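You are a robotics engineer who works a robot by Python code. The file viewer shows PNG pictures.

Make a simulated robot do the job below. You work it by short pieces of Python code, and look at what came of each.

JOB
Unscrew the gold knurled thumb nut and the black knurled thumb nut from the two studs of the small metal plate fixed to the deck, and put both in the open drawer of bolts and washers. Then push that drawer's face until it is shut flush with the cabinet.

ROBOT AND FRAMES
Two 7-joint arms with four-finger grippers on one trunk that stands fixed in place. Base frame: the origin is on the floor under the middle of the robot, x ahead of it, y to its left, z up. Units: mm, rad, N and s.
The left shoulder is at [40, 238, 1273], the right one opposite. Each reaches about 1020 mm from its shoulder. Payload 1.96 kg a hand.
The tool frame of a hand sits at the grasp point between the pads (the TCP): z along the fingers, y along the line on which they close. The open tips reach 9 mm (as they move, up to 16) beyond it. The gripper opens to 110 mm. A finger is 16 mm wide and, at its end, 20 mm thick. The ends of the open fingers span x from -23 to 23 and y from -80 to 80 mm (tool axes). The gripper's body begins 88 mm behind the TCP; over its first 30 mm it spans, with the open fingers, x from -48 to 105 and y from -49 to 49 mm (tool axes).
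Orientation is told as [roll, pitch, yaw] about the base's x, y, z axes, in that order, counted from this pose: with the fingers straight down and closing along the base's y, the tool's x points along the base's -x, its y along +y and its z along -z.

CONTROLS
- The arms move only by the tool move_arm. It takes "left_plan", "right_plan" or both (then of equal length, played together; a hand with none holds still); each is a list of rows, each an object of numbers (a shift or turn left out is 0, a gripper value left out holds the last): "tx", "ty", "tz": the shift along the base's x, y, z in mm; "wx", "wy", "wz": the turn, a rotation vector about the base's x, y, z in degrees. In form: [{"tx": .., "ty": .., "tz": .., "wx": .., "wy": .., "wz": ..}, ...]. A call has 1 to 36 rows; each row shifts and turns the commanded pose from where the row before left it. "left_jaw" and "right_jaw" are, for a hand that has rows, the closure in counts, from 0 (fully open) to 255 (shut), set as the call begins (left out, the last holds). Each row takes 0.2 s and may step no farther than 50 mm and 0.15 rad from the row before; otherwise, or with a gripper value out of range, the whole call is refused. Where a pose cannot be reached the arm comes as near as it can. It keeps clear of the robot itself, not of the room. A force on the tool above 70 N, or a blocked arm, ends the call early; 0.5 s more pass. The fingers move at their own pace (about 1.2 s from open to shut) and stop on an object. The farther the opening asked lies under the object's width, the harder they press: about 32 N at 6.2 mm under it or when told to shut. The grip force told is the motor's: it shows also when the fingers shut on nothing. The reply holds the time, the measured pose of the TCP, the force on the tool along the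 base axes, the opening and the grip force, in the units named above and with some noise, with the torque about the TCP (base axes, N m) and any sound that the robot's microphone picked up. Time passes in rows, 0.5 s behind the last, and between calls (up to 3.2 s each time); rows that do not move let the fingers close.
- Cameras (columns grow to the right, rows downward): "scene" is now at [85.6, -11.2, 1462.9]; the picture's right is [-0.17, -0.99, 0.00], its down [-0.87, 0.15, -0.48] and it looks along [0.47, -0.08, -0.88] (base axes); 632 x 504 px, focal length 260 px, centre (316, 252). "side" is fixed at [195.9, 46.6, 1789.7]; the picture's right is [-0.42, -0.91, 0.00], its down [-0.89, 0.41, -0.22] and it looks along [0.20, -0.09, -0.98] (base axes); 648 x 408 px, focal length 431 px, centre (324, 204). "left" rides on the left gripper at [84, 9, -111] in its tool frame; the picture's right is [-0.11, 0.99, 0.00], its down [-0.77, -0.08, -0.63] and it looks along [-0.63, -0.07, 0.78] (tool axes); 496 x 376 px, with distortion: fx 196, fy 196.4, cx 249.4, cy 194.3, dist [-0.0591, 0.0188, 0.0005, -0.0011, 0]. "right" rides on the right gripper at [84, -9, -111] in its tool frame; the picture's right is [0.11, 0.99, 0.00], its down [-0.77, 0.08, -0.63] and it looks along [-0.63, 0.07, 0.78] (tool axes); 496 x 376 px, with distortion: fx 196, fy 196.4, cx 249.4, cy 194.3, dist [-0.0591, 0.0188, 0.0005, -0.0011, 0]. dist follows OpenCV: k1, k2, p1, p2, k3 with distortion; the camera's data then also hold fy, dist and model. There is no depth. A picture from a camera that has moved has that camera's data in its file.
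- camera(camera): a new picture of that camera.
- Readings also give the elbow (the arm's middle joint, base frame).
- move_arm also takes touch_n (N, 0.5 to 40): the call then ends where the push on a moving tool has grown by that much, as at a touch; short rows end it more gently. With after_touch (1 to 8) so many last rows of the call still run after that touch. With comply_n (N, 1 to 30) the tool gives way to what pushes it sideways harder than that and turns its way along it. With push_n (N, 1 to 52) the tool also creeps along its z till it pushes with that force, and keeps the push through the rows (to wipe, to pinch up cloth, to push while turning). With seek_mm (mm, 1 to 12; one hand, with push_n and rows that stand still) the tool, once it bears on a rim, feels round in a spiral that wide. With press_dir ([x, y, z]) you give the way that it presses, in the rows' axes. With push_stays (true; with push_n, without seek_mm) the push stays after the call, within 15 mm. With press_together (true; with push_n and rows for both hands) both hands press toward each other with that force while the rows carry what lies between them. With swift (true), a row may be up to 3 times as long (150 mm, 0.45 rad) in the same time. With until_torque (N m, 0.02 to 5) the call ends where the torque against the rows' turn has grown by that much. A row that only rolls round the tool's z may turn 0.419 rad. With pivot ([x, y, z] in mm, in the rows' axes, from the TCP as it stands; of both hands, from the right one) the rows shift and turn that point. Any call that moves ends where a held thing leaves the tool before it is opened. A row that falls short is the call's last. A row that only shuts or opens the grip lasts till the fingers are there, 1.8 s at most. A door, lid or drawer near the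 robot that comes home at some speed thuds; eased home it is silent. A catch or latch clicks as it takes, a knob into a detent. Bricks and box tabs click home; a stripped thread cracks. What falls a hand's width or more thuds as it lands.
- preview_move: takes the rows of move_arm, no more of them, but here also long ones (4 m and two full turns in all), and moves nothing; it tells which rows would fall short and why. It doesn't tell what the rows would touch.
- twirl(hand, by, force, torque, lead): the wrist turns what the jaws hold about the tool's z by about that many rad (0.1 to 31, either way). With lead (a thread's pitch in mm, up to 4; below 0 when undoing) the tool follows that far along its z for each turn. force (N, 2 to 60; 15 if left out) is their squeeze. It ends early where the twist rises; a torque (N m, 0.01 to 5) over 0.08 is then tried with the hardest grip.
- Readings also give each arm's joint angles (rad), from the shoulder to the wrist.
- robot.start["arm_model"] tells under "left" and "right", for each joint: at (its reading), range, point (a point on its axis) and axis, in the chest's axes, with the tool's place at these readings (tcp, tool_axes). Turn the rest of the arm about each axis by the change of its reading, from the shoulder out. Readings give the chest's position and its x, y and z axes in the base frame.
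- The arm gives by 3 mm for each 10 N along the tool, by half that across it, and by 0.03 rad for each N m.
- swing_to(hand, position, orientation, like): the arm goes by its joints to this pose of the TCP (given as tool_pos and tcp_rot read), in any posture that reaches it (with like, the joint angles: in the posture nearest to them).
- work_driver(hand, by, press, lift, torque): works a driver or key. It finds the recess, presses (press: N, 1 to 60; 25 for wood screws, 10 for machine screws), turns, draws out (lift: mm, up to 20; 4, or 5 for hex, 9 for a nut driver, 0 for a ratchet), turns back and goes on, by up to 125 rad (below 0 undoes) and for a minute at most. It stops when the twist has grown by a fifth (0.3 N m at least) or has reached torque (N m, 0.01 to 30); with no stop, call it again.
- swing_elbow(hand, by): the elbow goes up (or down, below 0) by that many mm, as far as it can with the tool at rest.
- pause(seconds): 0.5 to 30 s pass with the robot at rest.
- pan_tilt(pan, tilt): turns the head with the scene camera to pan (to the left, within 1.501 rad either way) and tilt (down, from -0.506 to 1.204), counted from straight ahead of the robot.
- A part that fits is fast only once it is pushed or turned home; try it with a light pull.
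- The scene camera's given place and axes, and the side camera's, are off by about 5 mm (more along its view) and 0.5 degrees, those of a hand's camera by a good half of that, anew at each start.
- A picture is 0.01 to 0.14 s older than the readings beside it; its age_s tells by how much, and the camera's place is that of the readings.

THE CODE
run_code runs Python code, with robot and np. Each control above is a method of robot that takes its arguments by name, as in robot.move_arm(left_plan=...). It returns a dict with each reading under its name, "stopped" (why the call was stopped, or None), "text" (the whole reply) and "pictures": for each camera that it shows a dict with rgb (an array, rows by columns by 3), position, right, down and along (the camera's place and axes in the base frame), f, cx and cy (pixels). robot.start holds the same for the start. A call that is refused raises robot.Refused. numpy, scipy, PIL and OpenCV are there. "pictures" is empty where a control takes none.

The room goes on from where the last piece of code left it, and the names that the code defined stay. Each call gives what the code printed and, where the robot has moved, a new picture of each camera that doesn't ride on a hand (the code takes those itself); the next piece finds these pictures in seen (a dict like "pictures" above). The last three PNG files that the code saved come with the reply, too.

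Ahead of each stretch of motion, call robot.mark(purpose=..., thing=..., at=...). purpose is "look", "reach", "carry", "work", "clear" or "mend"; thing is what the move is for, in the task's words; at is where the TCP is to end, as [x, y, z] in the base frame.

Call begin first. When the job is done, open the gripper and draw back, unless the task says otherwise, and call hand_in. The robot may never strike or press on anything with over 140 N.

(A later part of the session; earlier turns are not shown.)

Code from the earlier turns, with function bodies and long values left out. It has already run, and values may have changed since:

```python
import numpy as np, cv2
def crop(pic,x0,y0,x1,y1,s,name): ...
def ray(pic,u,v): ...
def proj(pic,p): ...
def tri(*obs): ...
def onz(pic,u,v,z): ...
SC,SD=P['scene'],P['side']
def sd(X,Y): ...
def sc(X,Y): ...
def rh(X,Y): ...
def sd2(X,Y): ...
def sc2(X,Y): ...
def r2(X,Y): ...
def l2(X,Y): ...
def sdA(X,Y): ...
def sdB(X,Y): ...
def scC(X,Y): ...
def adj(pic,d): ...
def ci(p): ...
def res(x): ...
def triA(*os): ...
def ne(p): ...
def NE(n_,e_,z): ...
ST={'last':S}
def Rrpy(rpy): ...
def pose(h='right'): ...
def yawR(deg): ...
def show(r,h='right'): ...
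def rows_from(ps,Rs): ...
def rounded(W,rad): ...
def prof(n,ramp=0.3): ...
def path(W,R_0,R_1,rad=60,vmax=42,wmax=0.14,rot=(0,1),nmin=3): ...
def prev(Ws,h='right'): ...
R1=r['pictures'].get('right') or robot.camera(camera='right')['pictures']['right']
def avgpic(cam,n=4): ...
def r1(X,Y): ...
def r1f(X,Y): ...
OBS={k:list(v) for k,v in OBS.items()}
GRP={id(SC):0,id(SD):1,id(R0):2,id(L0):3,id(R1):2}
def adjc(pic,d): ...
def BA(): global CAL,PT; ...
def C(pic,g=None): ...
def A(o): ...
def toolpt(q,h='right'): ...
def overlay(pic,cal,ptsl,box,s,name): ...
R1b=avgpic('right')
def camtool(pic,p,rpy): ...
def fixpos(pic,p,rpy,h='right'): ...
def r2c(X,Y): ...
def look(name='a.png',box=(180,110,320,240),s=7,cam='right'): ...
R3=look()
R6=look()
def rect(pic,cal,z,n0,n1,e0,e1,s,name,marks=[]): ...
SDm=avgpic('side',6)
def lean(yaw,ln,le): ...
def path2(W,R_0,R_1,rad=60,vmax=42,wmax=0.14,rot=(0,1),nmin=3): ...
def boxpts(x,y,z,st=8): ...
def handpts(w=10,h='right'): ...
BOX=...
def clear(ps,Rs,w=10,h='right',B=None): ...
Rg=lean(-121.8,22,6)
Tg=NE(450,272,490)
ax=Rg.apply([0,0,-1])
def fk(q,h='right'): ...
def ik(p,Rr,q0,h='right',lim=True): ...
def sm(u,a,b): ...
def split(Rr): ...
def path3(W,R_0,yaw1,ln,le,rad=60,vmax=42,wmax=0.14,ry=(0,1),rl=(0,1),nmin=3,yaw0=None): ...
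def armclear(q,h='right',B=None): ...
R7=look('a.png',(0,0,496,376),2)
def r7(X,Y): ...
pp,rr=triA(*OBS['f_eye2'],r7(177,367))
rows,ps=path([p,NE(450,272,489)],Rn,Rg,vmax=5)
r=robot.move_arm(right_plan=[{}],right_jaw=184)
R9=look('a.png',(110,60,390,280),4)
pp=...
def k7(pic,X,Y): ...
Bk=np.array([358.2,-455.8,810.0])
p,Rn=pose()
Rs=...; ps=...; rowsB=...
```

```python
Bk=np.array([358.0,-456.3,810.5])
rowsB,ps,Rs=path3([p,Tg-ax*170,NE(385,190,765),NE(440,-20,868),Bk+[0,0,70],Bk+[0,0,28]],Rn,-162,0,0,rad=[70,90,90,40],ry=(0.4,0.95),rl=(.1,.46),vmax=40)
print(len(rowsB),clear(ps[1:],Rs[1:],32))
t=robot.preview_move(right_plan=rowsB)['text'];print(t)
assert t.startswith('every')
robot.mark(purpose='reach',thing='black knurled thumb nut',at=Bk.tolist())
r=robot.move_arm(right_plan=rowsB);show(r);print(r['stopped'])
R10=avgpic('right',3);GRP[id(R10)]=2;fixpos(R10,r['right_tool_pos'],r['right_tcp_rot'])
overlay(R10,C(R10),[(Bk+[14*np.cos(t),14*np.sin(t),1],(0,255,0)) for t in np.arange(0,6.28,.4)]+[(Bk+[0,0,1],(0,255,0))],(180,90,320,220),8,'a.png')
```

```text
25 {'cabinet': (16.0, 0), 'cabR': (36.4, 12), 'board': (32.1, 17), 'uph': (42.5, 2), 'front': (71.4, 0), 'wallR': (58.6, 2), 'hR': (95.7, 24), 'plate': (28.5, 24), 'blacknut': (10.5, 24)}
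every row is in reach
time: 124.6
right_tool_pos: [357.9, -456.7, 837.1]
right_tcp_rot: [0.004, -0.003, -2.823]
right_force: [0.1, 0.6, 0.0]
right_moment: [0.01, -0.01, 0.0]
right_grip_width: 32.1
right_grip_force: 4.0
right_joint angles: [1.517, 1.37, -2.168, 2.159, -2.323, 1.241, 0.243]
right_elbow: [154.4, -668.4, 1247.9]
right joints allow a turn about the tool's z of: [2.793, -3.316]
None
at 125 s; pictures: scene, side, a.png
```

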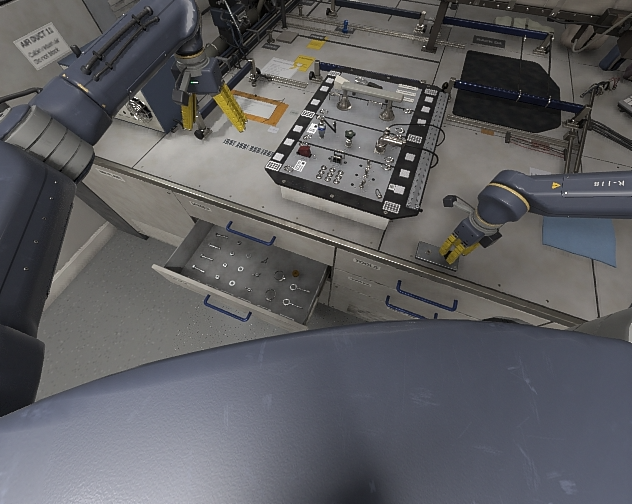

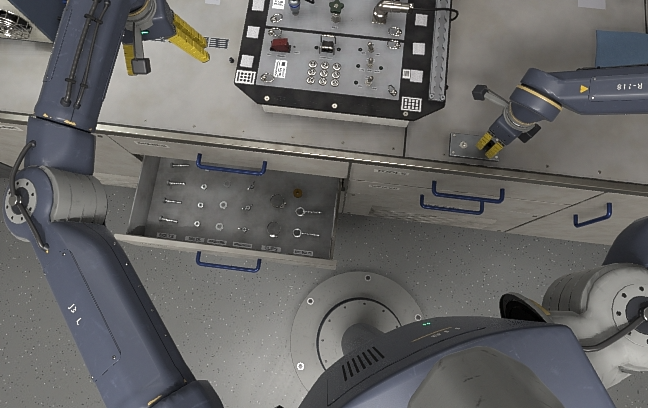

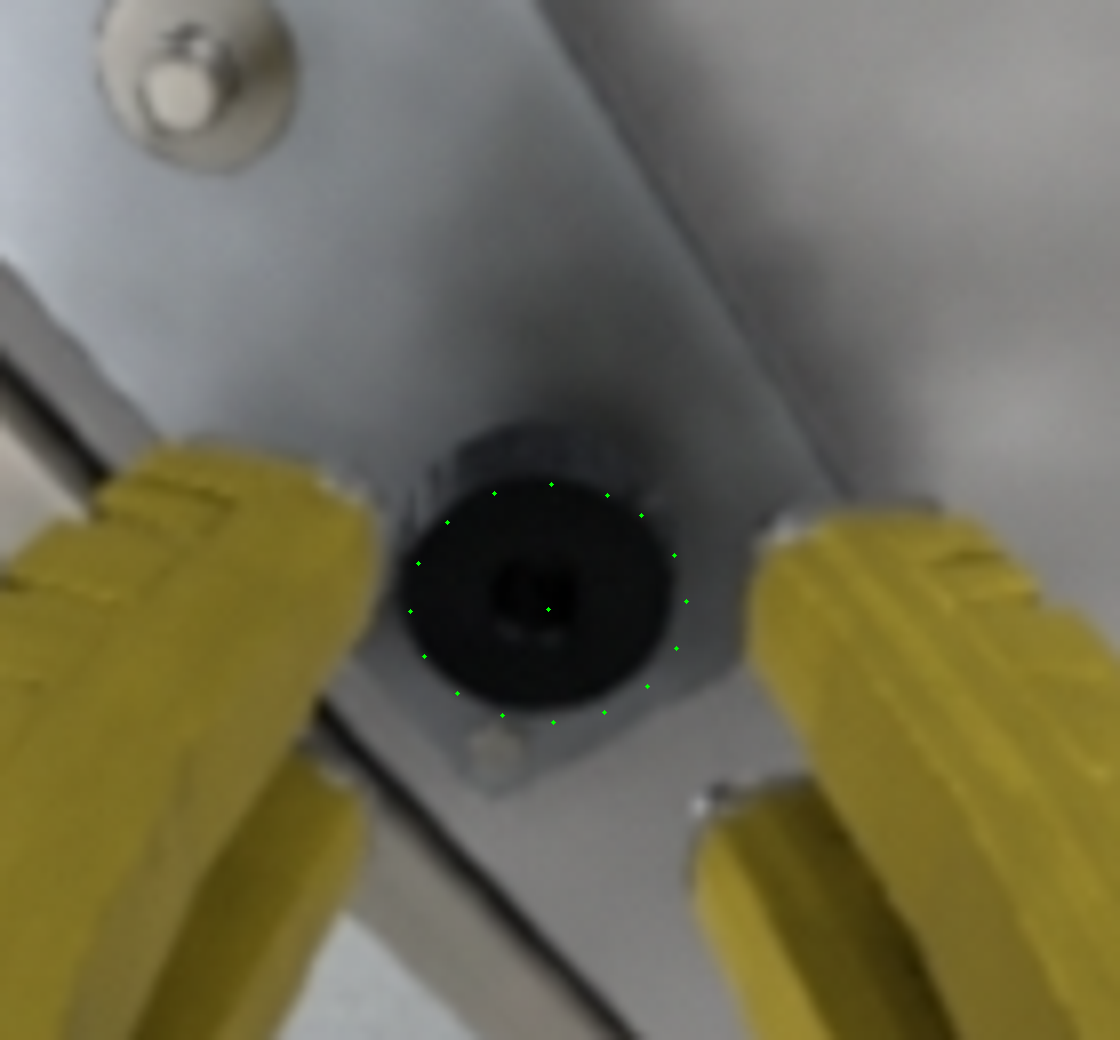

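```python
o10=(R10,180+536/8-.5,90+597/8-.5)
pp,rr=triA(k7(R3,357,867),k7(R6,52,92),o10);print(pp,rr,onz(*A(o10),811))
p,Rn=pose()
T=np.r_[(pp[:2]+onz(*A(o10),811)[:2])/2,809.8];print(T)
rows,ps=path([p,T],Rn,yawR(-162),vmax=5)
r=robot.move_arm(right_plan=rows,touch_n=4);show(r);print(r['stopped'])
R11=look()
```

```text
[ 357.6 -455.9  810. ] [0.7, 1.4, 1.1] [ 358.6 -454.6  811. ]
[ 358.1  -455.25  809.8 ]
time: 126.5
right_tool_pos: [357.5, -457.2, 812.1]
right_tcp_rot: [-0.005, -0.002, -2.836]
right_force: [-0.2, -0.2, 0.5]
right_moment: [0.01, -0.02, -0.01]
right_grip_width: 32.1
right_grip_force: 3.7
right_joint angles: [1.449, 1.337, -2.168, 2.117, -2.334, 1.164, 0.295]
right_elbow: [164.6, -663.8, 1240.4]
right joints allow a turn about the tool's z of: [2.793, -3.316]
None
at 126 s; pictures: scene, side, a.png
```

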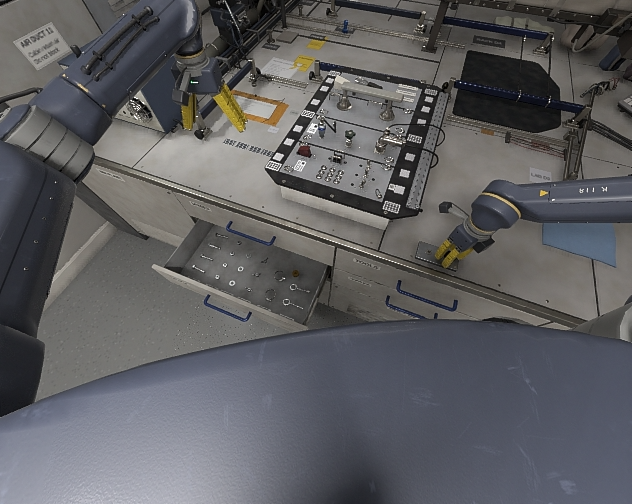

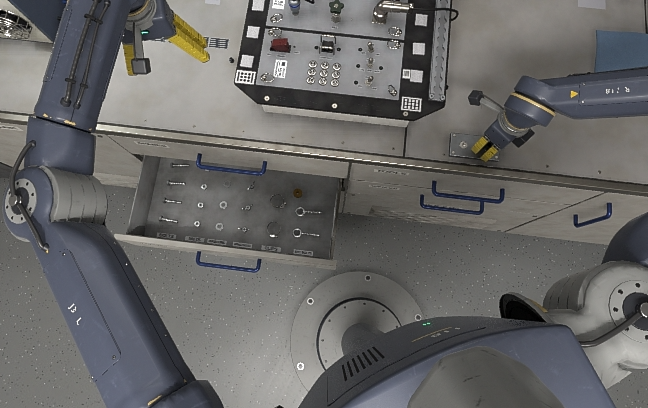

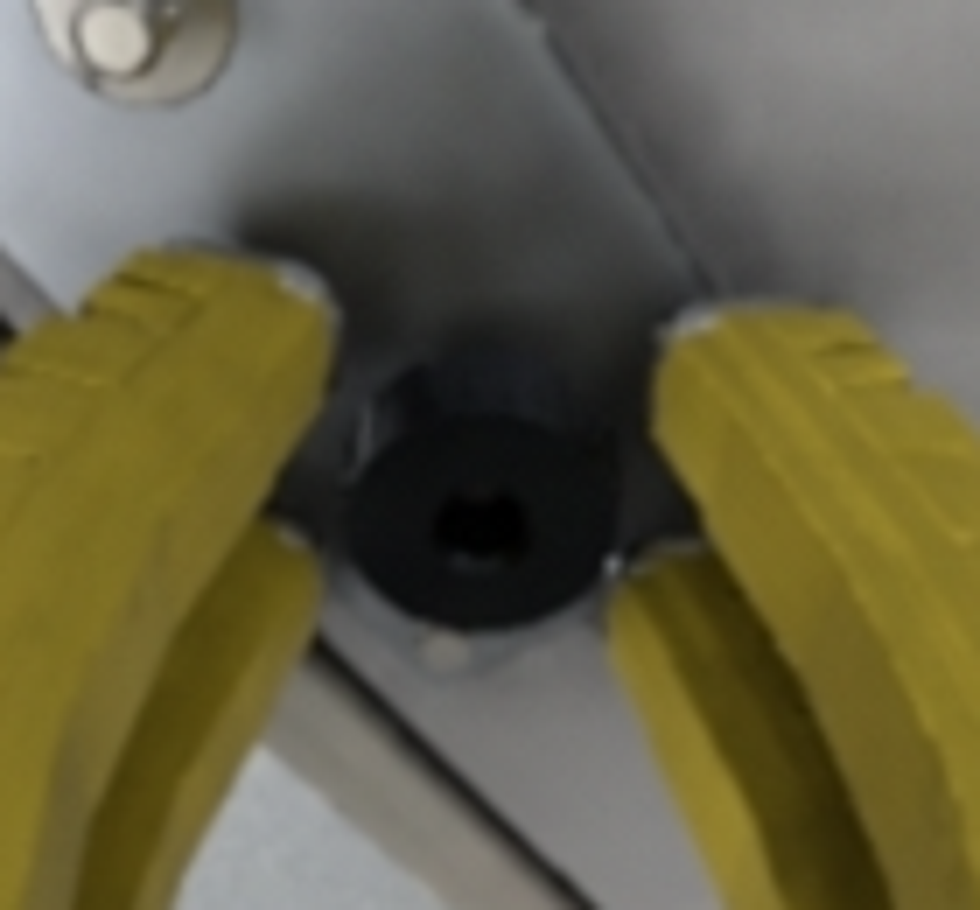

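```python
robot.mark(purpose='work',thing='black knurled thumb nut',at=[358,-456,824])
r=robot.twirl(hand='right',by=-31.0,force=14,torque=0.8,lead=-1.25);show(r);print(r['stopped'])
R12=look()
```

```text
time: 187.4
right_tool_pos: [358.4, -456.3, 819.6]
right_tcp_rot: [0.001, 0.009, 0.151]
right_force: [-0.5, -0.7, -0.2]
right_mean force: [0.18, -0.11, -1.57]
right_moment: [0.02, -0.01, -0.02]
right_grip_width: 19.3
right_grip_force: 4.3
right_joint angles: [0.684, 1.368, -1.258, 2.128, -2.428, 1.424, -2.883]
right_elbow: [122.3, -663.7, 1188.5]
fingers rolled: -28.1
strokes: 10
None
at 187 s; pictures: scene, side, a.png
```

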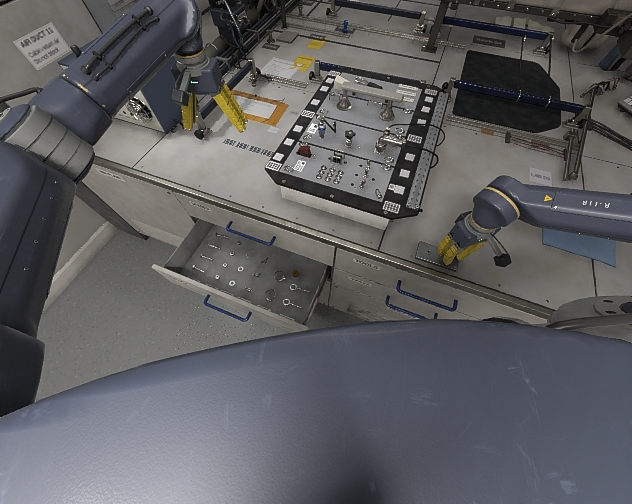

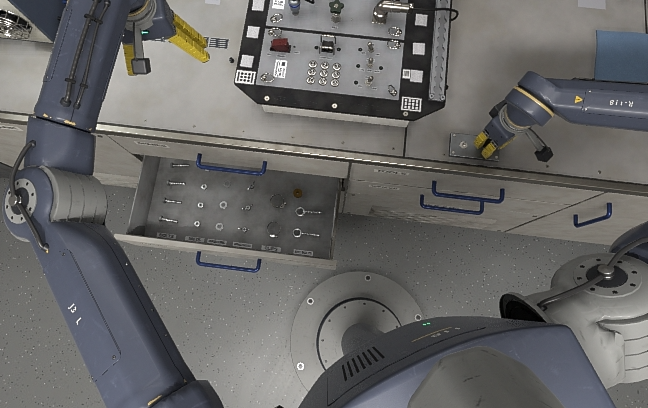

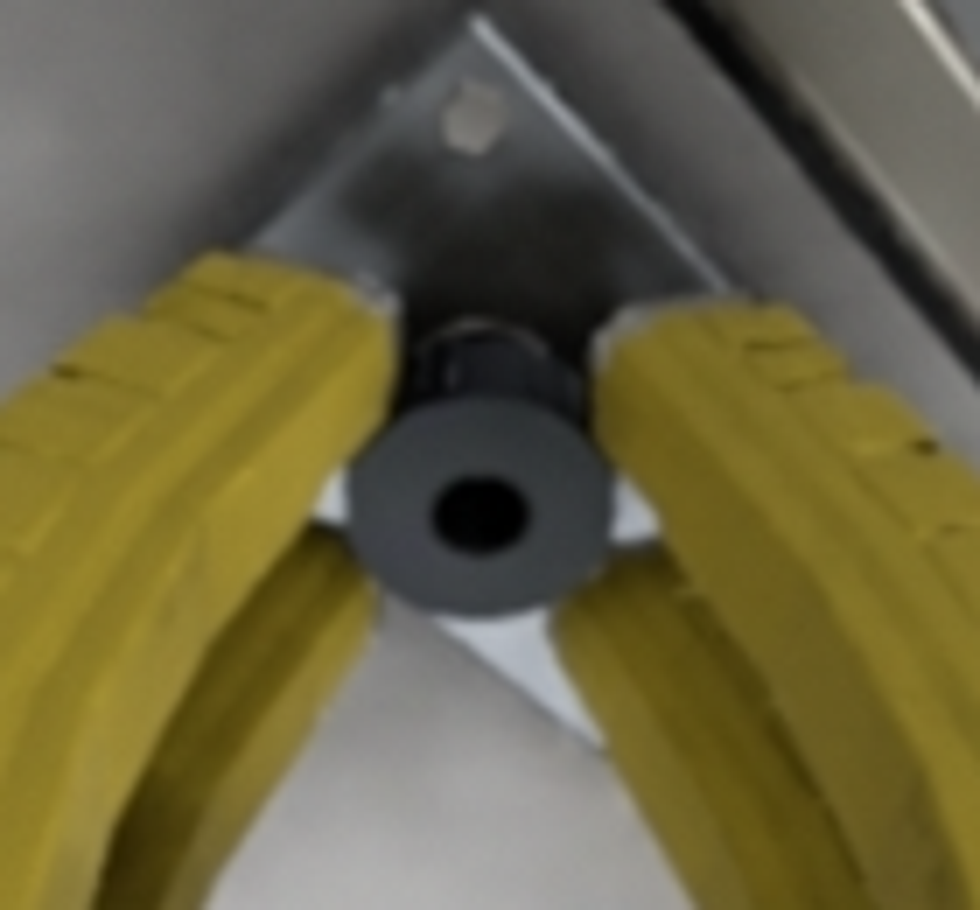

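```python
u=np.diff(prof(10))
rows=[dict(tz=float(-3*k),wz=float(-168*k)) for k in u]
r=robot.move_arm(right_plan=rows,right_jaw=196);show(r)
R13=look('b.png')
r=robot.twirl(hand='right',by=-25.0,force=14,torque=0.8,lead=-1.25);show(r);print(r['stopped'])
R14=look()
```

```text
time: 189.8
right_tool_pos: [358.0, -456.2, 816.3]
right_tcp_rot: [-0.002, 0.013, -2.782]
right_force: [-0.7, 0.1, 0.0]
right_moment: [0.03, 0.02, 0.02]
right_grip_width: 26.4
right_grip_force: 4.4
right_joint angles: [0.354, 1.337, -0.888, 2.129, -2.491, 1.489, -0.014]
right_elbow: [103.8, -665.1, 1161.4]
right joints allow a turn about the tool's z of: [3.491, -3.142]
time: 216.7
right_tool_pos: [358.7, -456.3, 822.8]
right_tcp_rot: [0.0, 0.003, 0.015]
right_force: [-0.2, -0.9, -1.2]
right_moment: [-0.02, 0.0, 0.04]
right_grip_width: 9.8
right_grip_force: 33.8
right_joint angles: [0.625, 1.374, -1.185, 2.136, -2.436, 1.436, -2.758]
right_elbow: [120.3, -666.0, 1186.2]
fingers rolled: -12.217
strokes: 5
stopped: it has come off its thread and is still held
it has come off its thread and is still held
at 217 s; pictures: scene, side, b.png, a.png
```

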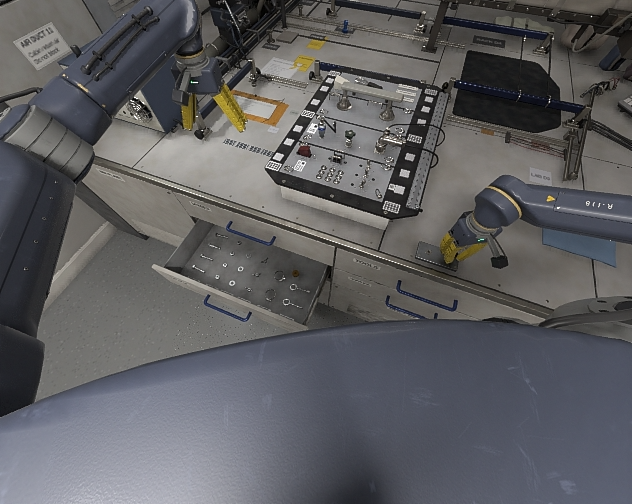

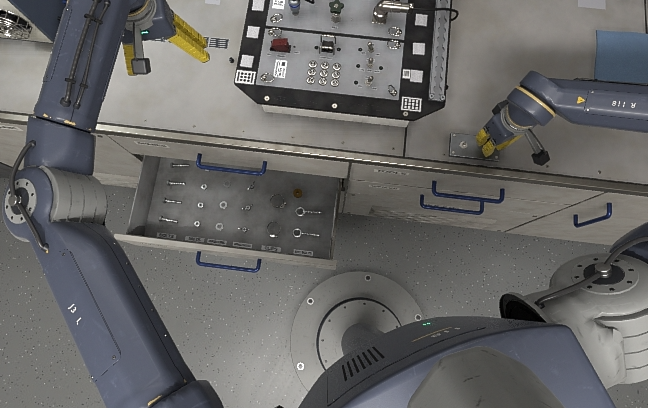

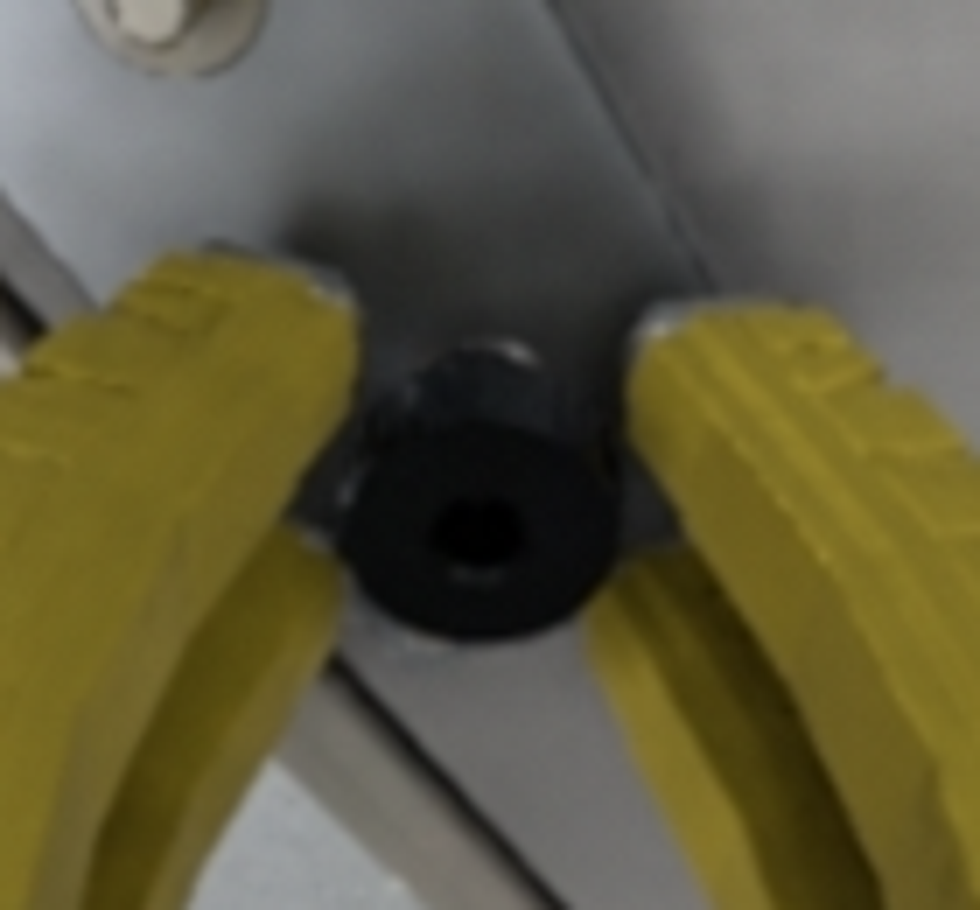

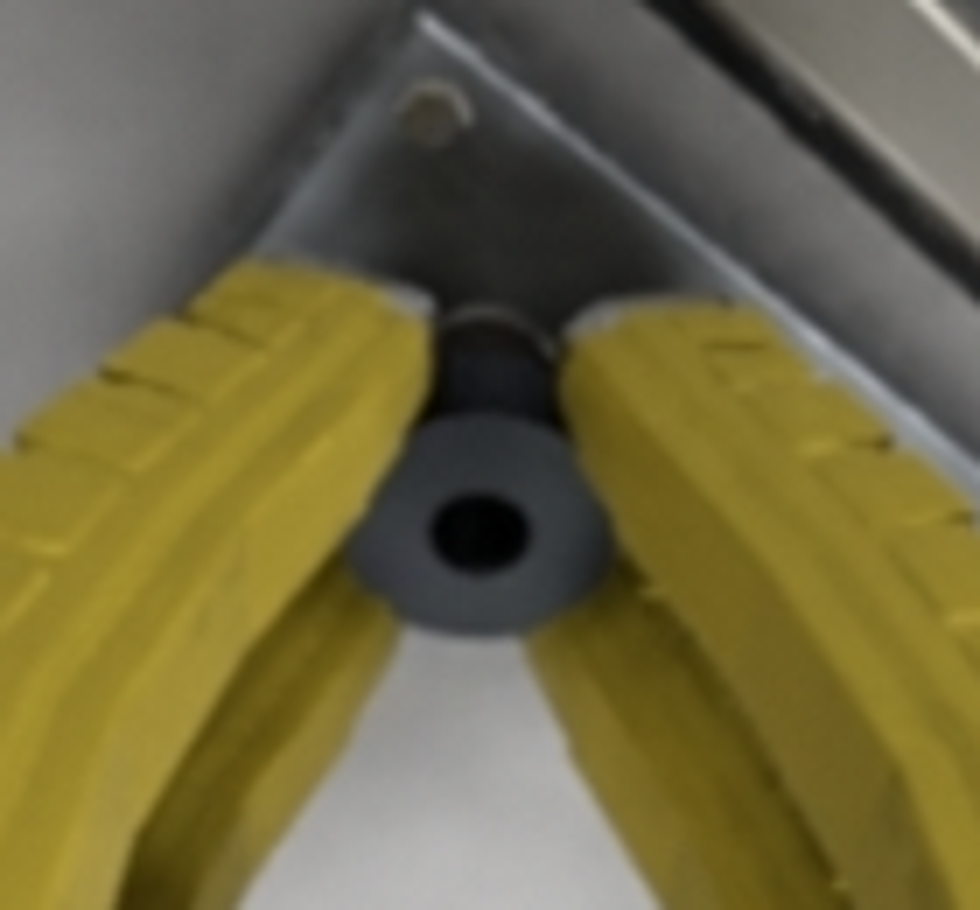

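```python
BOX.pop('blacknut',None)
p,Rn=pose()
Rb=lean(-121.8,22,1);Tb=NE(450,221,486.5);axb=Rb.apply([0,0,-1])
rowsC,ps,Rs=path3([p,p+[0,0,45],NE(440,-40,860),NE(385,175,765),Tb-axb*170,Tb-axb*18],Rn,-121.8,22,1,rad=[30,90,90,70],ry=(0.06,0.85),rl=(.57,.92))
cl=clear(ps[1:],Rs[1:]);print(len(rowsC),cl,clear([Tb],[Rb],32))
t=robot.preview_move(right_plan=rowsC)['text'];print(t)
q=np.array(ST['last']['right_joint angles']);mn=999
for i in range(0,len(ps),2):
    q,er=ik(ps[i],Rs[i],q);mn=min(mn,*armclear(q).values())
print(mn)
assert t.startswith('every') and mn>85 and min(v[0] for v in cl.values())>12
robot.mark(purpose='carry',thing='black knurled thumb nut into the open drawer',at=Tb.round().tolist())
r=robot.move_arm(right_plan=rowsC);show(r);print(r['stopped'],ne(pose()[0]))
if r['stopped'] is None:
    rows,ps=path([Tb-axb*18,Tb],Rb,Rb,vmax=5)
    r=robot.move_arm(right_plan=rows,touch_n=2.5);show(r);print(r['stopped'],ne(pose()[0]))
R15=look('a.png',(110,60,390,280),4)
```

```text
33 {'cabinet': (21.3, 32), 'cabR': (27.0, 0), 'board': (45.2, 7), 'uph': (55.2, 29), 'front': (76.2, 32), 'wallR': (17.0, 31), 'hR': (85.7, 0), 'plate': (15.0, 0)} {'cabinet': (15.6, 0), 'cabR': (35.5, 0), 'board': (145.4, 0), 'uph': (62.7, 0), 'front': (70.1, 0), 'wallR': (17.0, 0), 'hR': (221.6, 0), 'plate': (306.6, 0)}
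every row is in reach
87
time: 223.6
right_tool_pos: [492.4, -46.9, 503.9]
right_tcp_rot: [0.383, 0.014, -2.122]
right_force: [0.3, -0.3, -0.1]
right_moment: [-0.02, 0.04, -0.01]
right_grip_width: 9.4
right_grip_force: 33.8
right_joint angles: [0.874, 0.038, -2.196, 1.065, -2.806, 1.14, 0.426]
right_elbow: [367.7, -229.5, 971.6]
right joints allow a turn about the tool's z of: [2.618, -3.665]
None [443.1 219.9 503.9]
time: 225.0
right_tool_pos: [497.1, -48.8, 488.2]
right_tcp_rot: [0.381, 0.014, -2.122]
right_force: [-0.8, -0.1, -0.3]
right_moment: [-0.02, -0.01, 0.0]
right_grip_width: 9.4
right_grip_force: 34.1
right_joint angles: [0.838, 0.019, -2.182, 0.967, -2.786, 1.082, 0.4]
right_elbow: [356.6, -219.9, 961.9]
right joints allow a turn about the tool's z of: [2.618, -3.665]
None [448.  220.8 488.2]
at 225 s; pictures: scene, side, a.png
```

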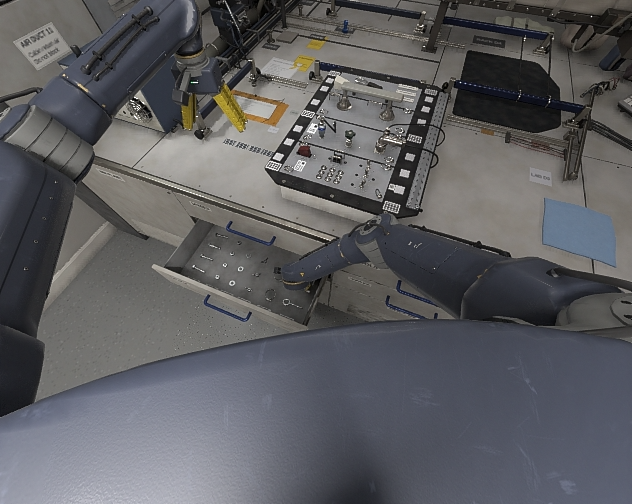

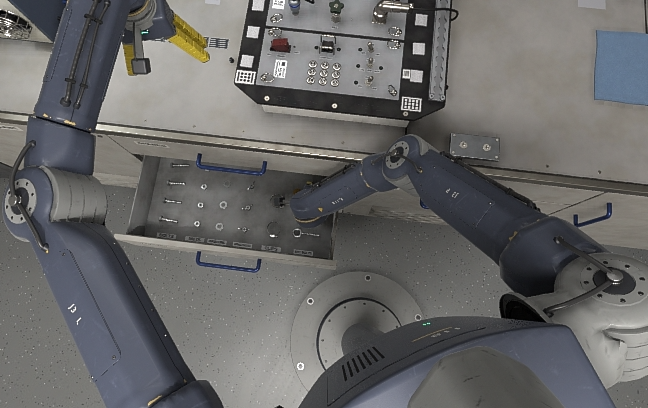

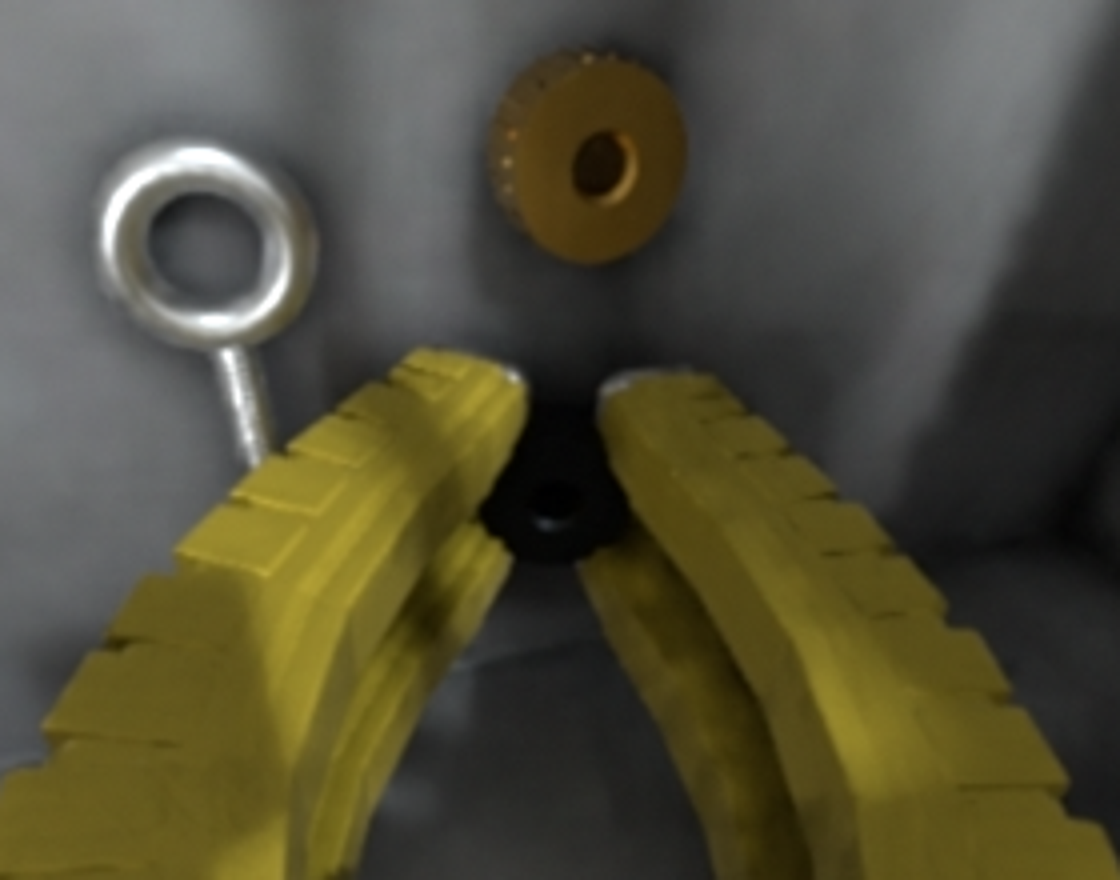

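```python
robot.mark(purpose='clear',thing='black knurled thumb nut',at=(Tb-axb*170).round().tolist())
r=robot.move_arm(right_plan=[{}],right_jaw=184);show(r)
R16=look('a.png',(0,0,496,376),2)
crop(SDm,270,230,460,408,6,'b.png')
crop(R1b,0,0,200,290,4,'c.png')
```

```text
time: 225.8
right_tool_pos: [497.0, -48.7, 488.1]
right_tcp_rot: [0.389, 0.017, -2.118]
right_force: [0.0, -0.1, -0.6]
right_mean force: [-0.14, -0.14, -0.23]
right_moment: [-0.03, -0.04, -0.01]
right_grip_width: 31.8
right_grip_force: 3.4
right_joint angles: [0.836, 0.019, -2.185, 0.97, -2.8, 1.086, 0.412]
right_elbow: [356.6, -219.9, 961.9]
right joints allow a turn about the tool's z of: [2.618, -3.665]
at 226 s; pictures: scene, side, a.png, b.png, c.png
```

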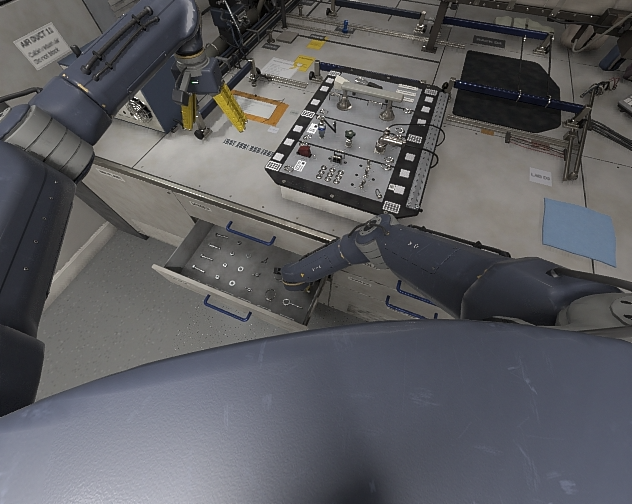

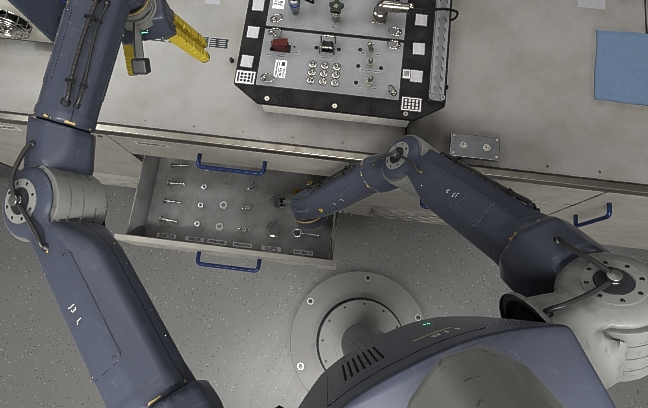

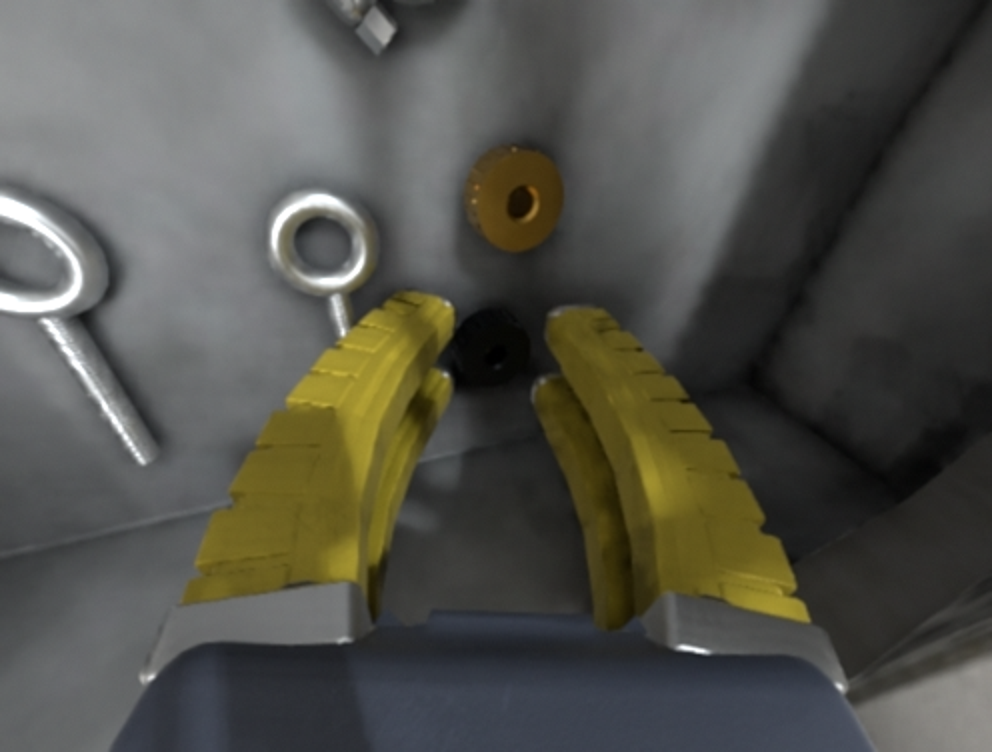

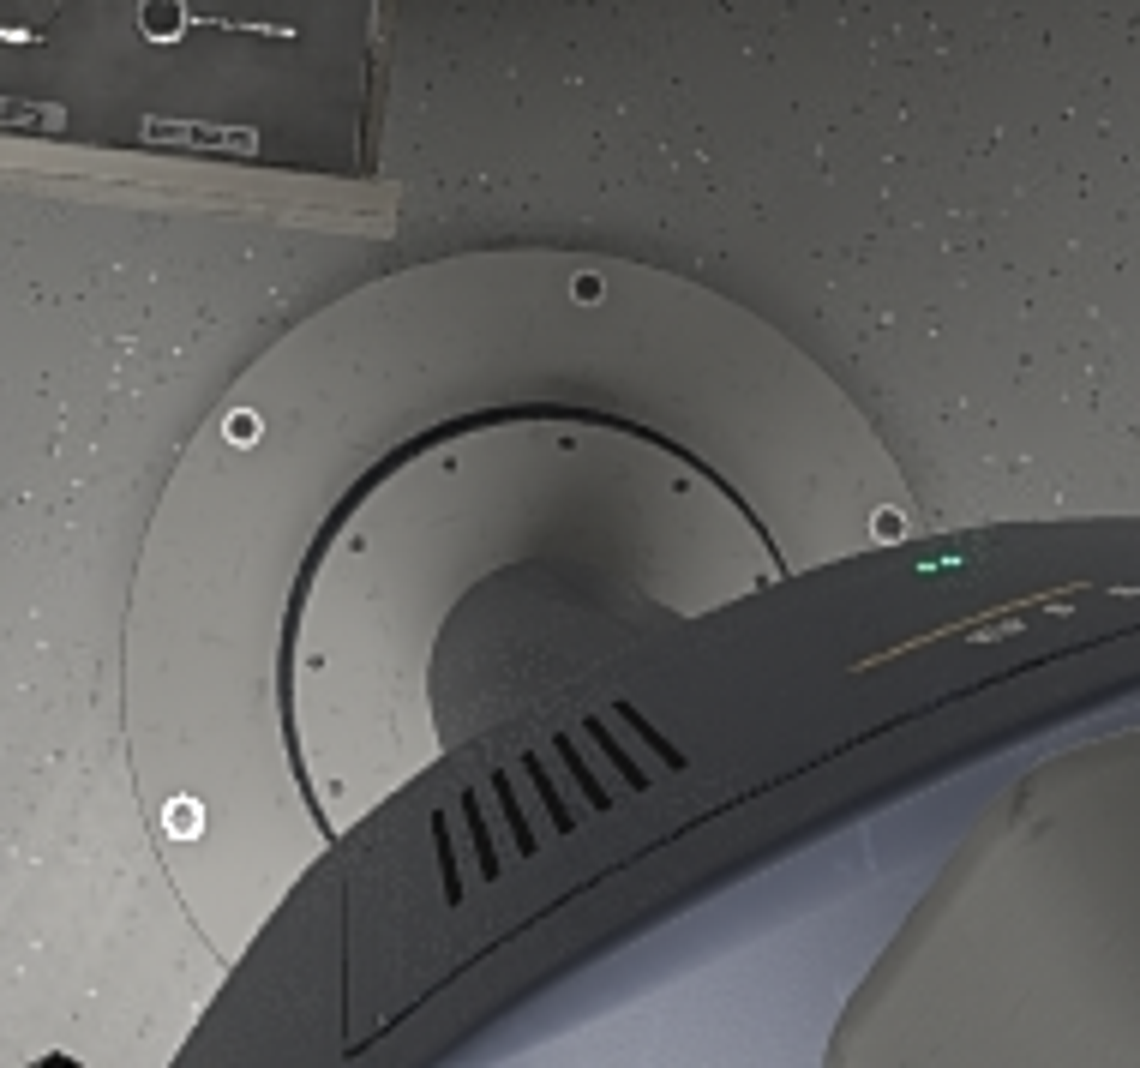

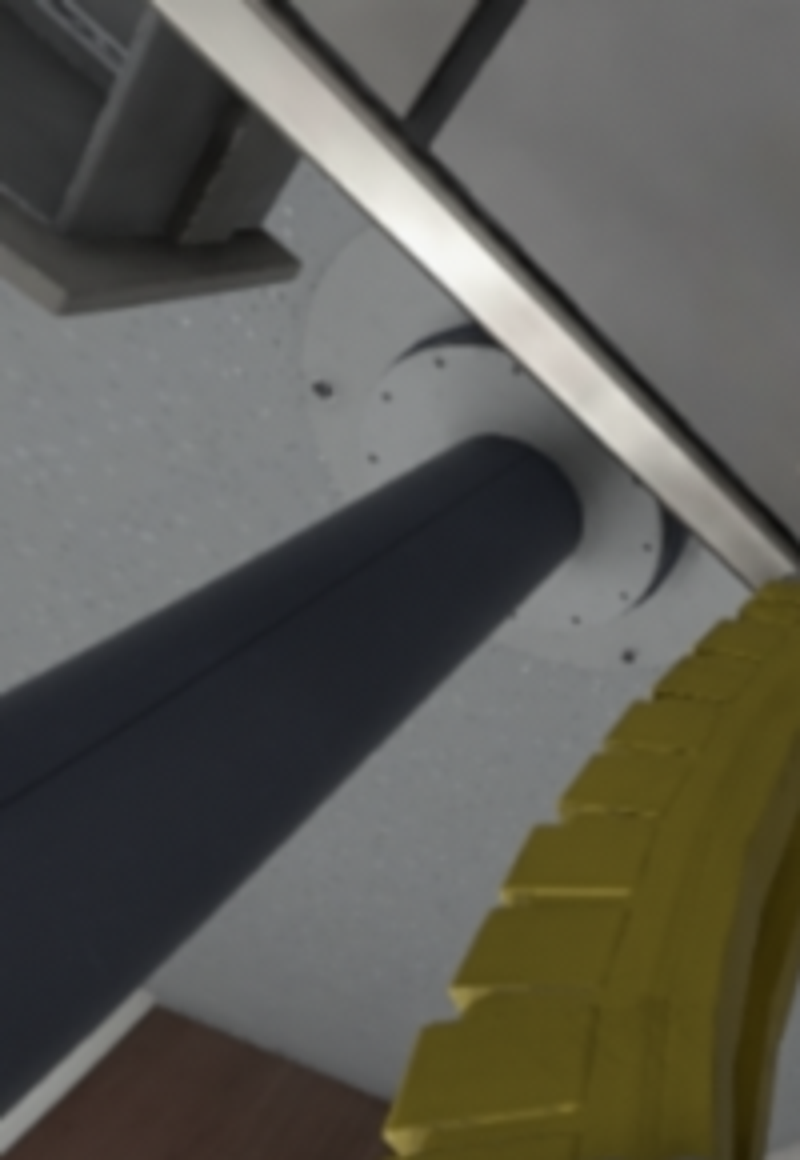

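```python
def r1g(X,Y):return (R1,X/4-.5,Y/4-.5)
def sdC(X,Y):return (SD,270+X/6,230+Y/6)
for k,o in {'top outer':(r1g(62,315),sdC(398,207)),'bot outer':(r1g(301,268),sdC(394,240)),'top inner':(r1g(66,291),sdC(402,181))}.items():
    pp,rr=triA(*o);print(k,ne(pp),rr)
BOX['front']=((234,260),(125,760),(440,590));BOX['h']=((192,236),(345,538),(512,535))
p,Rn=pose()
cands={}
for ee,ln,le in((250,35,15),(250,35,25),(220,35,15),(280,35,25),(220,30,10),(200,35,5),(280,30,20)):
    W=[p,Tb-axb*200,NE(170,ee,680),NE(175,ee,560),NE(195,ee,552)]
    rw,ps,Rs=path3(W[:-2]+[NE(188,ee,552)],Rn,-121.8,ln,le,rad=[70,80],ry=(0.3,0.9),rl=(.3,.95),vmax=36)
    push=rows_from([NE(n_,ee,552) for n_ in np.linspace(188,465,8)],[Rs[-1]]*8)
    t=robot.preview_move(right_plan=rw+push)['text']
    cl=clear(ps[1:],Rs[1:],20)
    print(ee,ln,le,len(rw),t,{k:cl[k] for k in('front','wallR','h','cabinet')})
    cands[(ee,ln,le)]=(rw,ps,Rs)
```

```text
top outer [237.2 126.9 594. ] [1.4, 1.4]
bot outer [234.8 128.7 440.4] [2.6, 2.6]
top inner [249.6 127.5 594.7] [0.3, 0.3]
250 35 15 18 right hand would fall short: row 12, 13, 14, 15, 16 (row 12: the arm would meet the robot's body; short by 18.0 mm and 0.035 rad; another posture of the arm reaches the last pose) {'front': (11.1, 17), 'wallR': (16.4, 0), 'h': (68.7, 17), 'cabinet': (18.8, 0)}
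250 35 25 18 right hand would fall short: row 10, 11, 12, 13, 14, 15, 16 (row 10: joint 3, 5 at its end (1 is at the shoulder); short by 11.0 mm and 0.035 rad; another posture of the arm reaches the last pose) {'front': (10.1, 17), 'wallR': (16.4, 0), 'h': (67.5, 17), 'cabinet': (18.8, 0)}
220 35 15 18 right hand would fall short: row 11, 12, 13, 14, 15, 16 (row 11: joint 3, 5 at its end (1 is at the shoulder); short by 11.0 mm and 0.017 rad; another posture of the arm reaches the last pose) {'front': (11.1, 17), 'wallR': (16.4, 0), 'h': (98.5, 17), 'cabinet': (18.7, 0)}
280 35 25 18 right hand would fall short: row 11, 12, 13, 14, 15, 16 (row 11: joint 3, 5 at its end (1 is at the shoulder); short by 33.0 mm and 0.07 rad; another posture of the arm reaches the last pose) {'front': (10.1, 17), 'wallR': (16.4, 0), 'h': (38.5, 17), 'cabinet': (18.8, 0)}
220 30 10 18 right hand would fall short: row 13, 14, 15, 16 (row 13: the arm would meet the robot's body; short by 29.0 mm and 0.017 rad; another posture of the arm reaches the last pose) {'front': (11.5, 17), 'wallR': (16.4, 0), 'h': (99.7, 17), 'cabinet': (18.7, 0)}
200 35 5 18 right hand would fall short: row 13, 14, 15, 17 (row 13: the arm would meet the robot's body; short by 32.0 mm and 0.035 rad; another posture of the arm reaches the last pose) {'front': (12.2, 17), 'wallR': (16.4, 0), 'h': (120.7, 17), 'cabinet': (18.8, 0)}
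280 30 20 18 right hand would fall short: row 12, 13, 14, 15, 16 (row 12: the arm would meet the robot's body; short by 15.0 mm and 0.035 rad; another posture of the arm reaches the last pose) {'front': (10.6, 17), 'wallR': (16.4, 0), 'h': (39.1, 17), 'cabinet': (18.8, 0)}
at 226 s; pictures: scene, side
```

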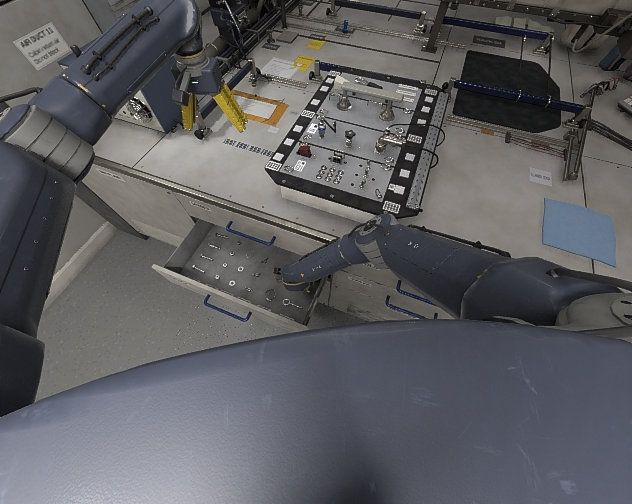

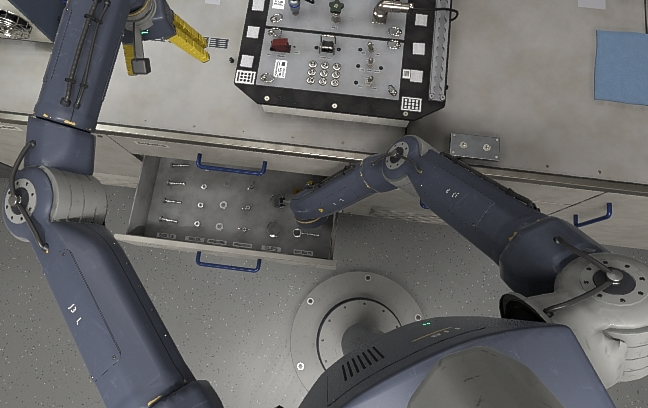

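```python
BOX['front']=((234,254),(125,760),(440,594))
for ee,ln,le,zc in((250,35,15,650),(250,33,22,650),(220,35,15,650),(280,33,22,650),(230,30,15,650),(200,33,10,650),(280,30,15,650)):
    rw,ps,Rs=path3([p,Tb-axb*175,NE(182,ee,zc),NE(186,ee,548)],Rn,-121.8,ln,le,rad=[70,50],ry=(0.3,0.9),rl=(.55,1),vmax=32)
    push=rows_from([NE(n_,ee,548) for n_ in np.linspace(186,465,8)],[Rs[-1]]*8)
    t=robot.preview_move(right_plan=rw+push)['text']
    cl=clear(ps[1:],Rs[1:],10)
    print(ee,ln,le,len(rw),t,{k:cl[k] for k in('front','wallR','h','cabinet')})
    cands[(ee,ln,le)]=(rw,ps,Rs)
pl_,Rl=pose('left');print(ne(pl_))
```

```text
250 35 15 18 right hand would fall short: row 13, 14, 15, 16, 17, 18 (row 13: the arm would meet the robot's body; short by 15.0 mm and 0.035 rad; another posture of the arm reaches the last pose) {'front': (17.2, 17), 'wallR': (16.4, 0), 'h': (68.8, 17), 'cabinet': (18.6, 0)}
250 33 22 18 right hand would fall short: row 13, 14, 15, 16, 17 (row 13: joint 2, 3, 5 at its end (1 is at the shoulder); short by 21.0 mm and 0.052 rad; another posture of the arm reaches the last pose) {'front': (16.6, 17), 'wallR': (16.4, 0), 'h': (68.0, 17), 'cabinet': (18.6, 0)}
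220 35 15 18 right hand would fall short: row 13, 14, 15, 16, 17 (row 13: joint 3, 5 at its end (1 is at the shoulder); short by 21.0 mm and 0.052 rad; another posture of the arm reaches the last pose) {'front': (17.2, 17), 'wallR': (16.4, 0), 'h': (98.7, 17), 'cabinet': (18.6, 0)}
280 33 22 18 right hand would fall short: row 13, 14, 15, 16, 17, 18 (row 13: the arm would meet the robot's body; short by 20.0 mm and 0.052 rad; another posture of the arm reaches the last pose) {'front': (16.6, 17), 'wallR': (16.4, 0), 'h': (38.5, 17), 'cabinet': (18.6, 0)}
230 30 15 18 right hand would fall short: row 13, 14, 15, 16, 18 (row 13: joint 2, 3, 5 at its end (1 is at the shoulder); short by 8.0 mm and 0.017 rad; another posture of the arm reaches the last pose) {'front': (17.4, 17), 'wallR': (16.4, 0), 'h': (88.8, 17), 'cabinet': (18.6, 0)}
200 33 10 18 right hand would fall short: row 13, 14, 15, 16, 18 (row 13: joint 3, 5 at its end (1 is at the shoulder); short by 17.0 mm and 0.035 rad; another posture of the arm reaches the last pose) {'front': (17.8, 17), 'wallR': (16.4, 0), 'h': (119.6, 17), 'cabinet': (18.6, 0)}
280 30 15 18 right hand would fall short: row 13, 14, 15, 16, 17, 18 (row 13: the arm would meet the robot's body; short by 7.0 mm and 0.017 rad; another posture of the arm reaches the last pose) {'front': (17.4, 17), 'wallR': (16.4, 0), 'h': (39.3, 17), 'cabinet': (18.6, 0)}
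[ 560.   505.8 1033.6]
at 226 s; pictures: scene, side
```

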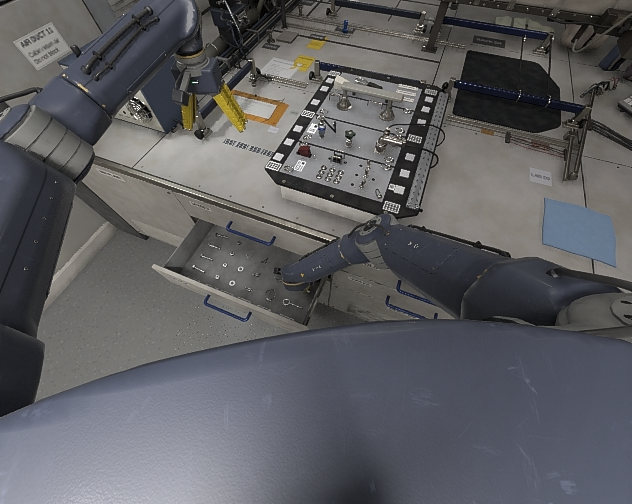

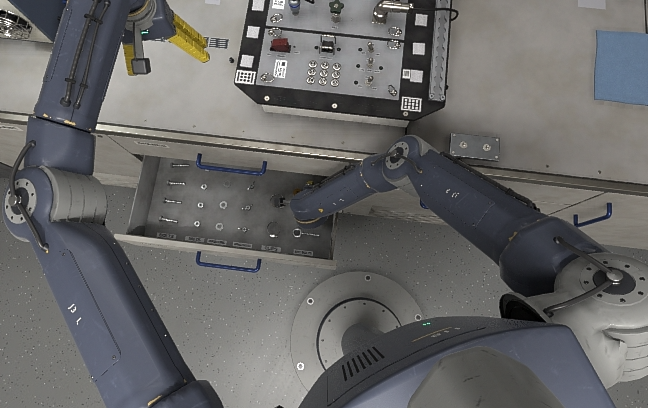

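```python
for ee,ln,le,zc in((250,22,12,648),(280,22,12,648),(220,22,8,648),(250,22,20,648),(280,18,15,648),(250,16,10,648)):
    rw,ps,Rs=path3([p,Tb-axb*175,NE(184,ee,zc),NE(190,ee,552)],Rn,-121.8,ln,le,rad=[70,50],ry=(0.3,0.9),rl=(.3,.9),vmax=32)
    push,ps2,Rs2=path3([ps[-1],NE(465,ee,548)],Rs[-1],-121.8,35,le,vmax=25)
    t=robot.preview_move(right_plan=rw+push)['text']
    cl=clear(ps[1:],Rs[1:],4)
    print(ee,ln,le,len(rw),t,{k:cl[k] for k in('front','wallR','h','cabinet')})
    cands[(ee,ln,le)]=(rw,ps,Rs)
```

```text
250 22 12 18 right hand would fall short: row 14, 15, 23 (row 14: joint 2, 3, 5 at its end (1 is at the shoulder); short by 20.0 mm and 0.017 rad; another posture of the arm reaches the last pose) {'front': (17.1, 17), 'wallR': (16.4, 0), 'h': (69.6, 17), 'cabinet': (18.6, 0)}
280 22 12 18 right hand would fall short: row 14, 15, 16, 17, 18, 30 (row 14: the arm would meet the robot's body; short by 14.0 mm and 0.017 rad; another posture of the arm reaches the last pose) {'front': (17.1, 17), 'wallR': (16.4, 0), 'h': (39.8, 17), 'cabinet': (18.6, 0)}
220 22 8 18 right hand would fall short: row 14, 15, 23 (row 14: joint 3, 5 at its end (1 is at the shoulder); short by 10.0 mm and 0.017 rad; another posture of the arm reaches the last pose) {'front': (17.4, 17), 'wallR': (16.4, 0), 'h': (100.2, 17), 'cabinet': (18.6, 0)}
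250 22 20 18 right hand would fall short: row 11, 12, 13, 14, 15 (row 11: joint 3, 5 at its end (1 is at the shoulder); short by 21.0 mm and 0.035 rad; another posture of the arm reaches the last pose) {'front': (16.6, 17), 'wallR': (16.4, 0), 'h': (68.6, 17), 'cabinet': (18.6, 0)}
280 18 15 18 right hand would fall short: row 14, 16, 25, 30 (row 14: the arm would meet the robot's body; short by 6.0 mm and 0.017 rad; another posture of the arm reaches the last pose) {'front': (17.5, 17), 'wallR': (16.4, 0), 'h': (39.6, 17), 'cabinet': (18.6, 0)}
250 16 10 18 right hand would fall short: row 25, 29 (row 25: joint 3, 5 at its end (1 is at the shoulder); short by 11.0 mm and 0.035 rad; another posture of the arm reaches the last pose) {'front': (18.2, 17), 'wallR': (16.4, 0), 'h': (69.9, 17), 'cabinet': (18.6, 0)}
at 226 s; pictures: scene, side
```

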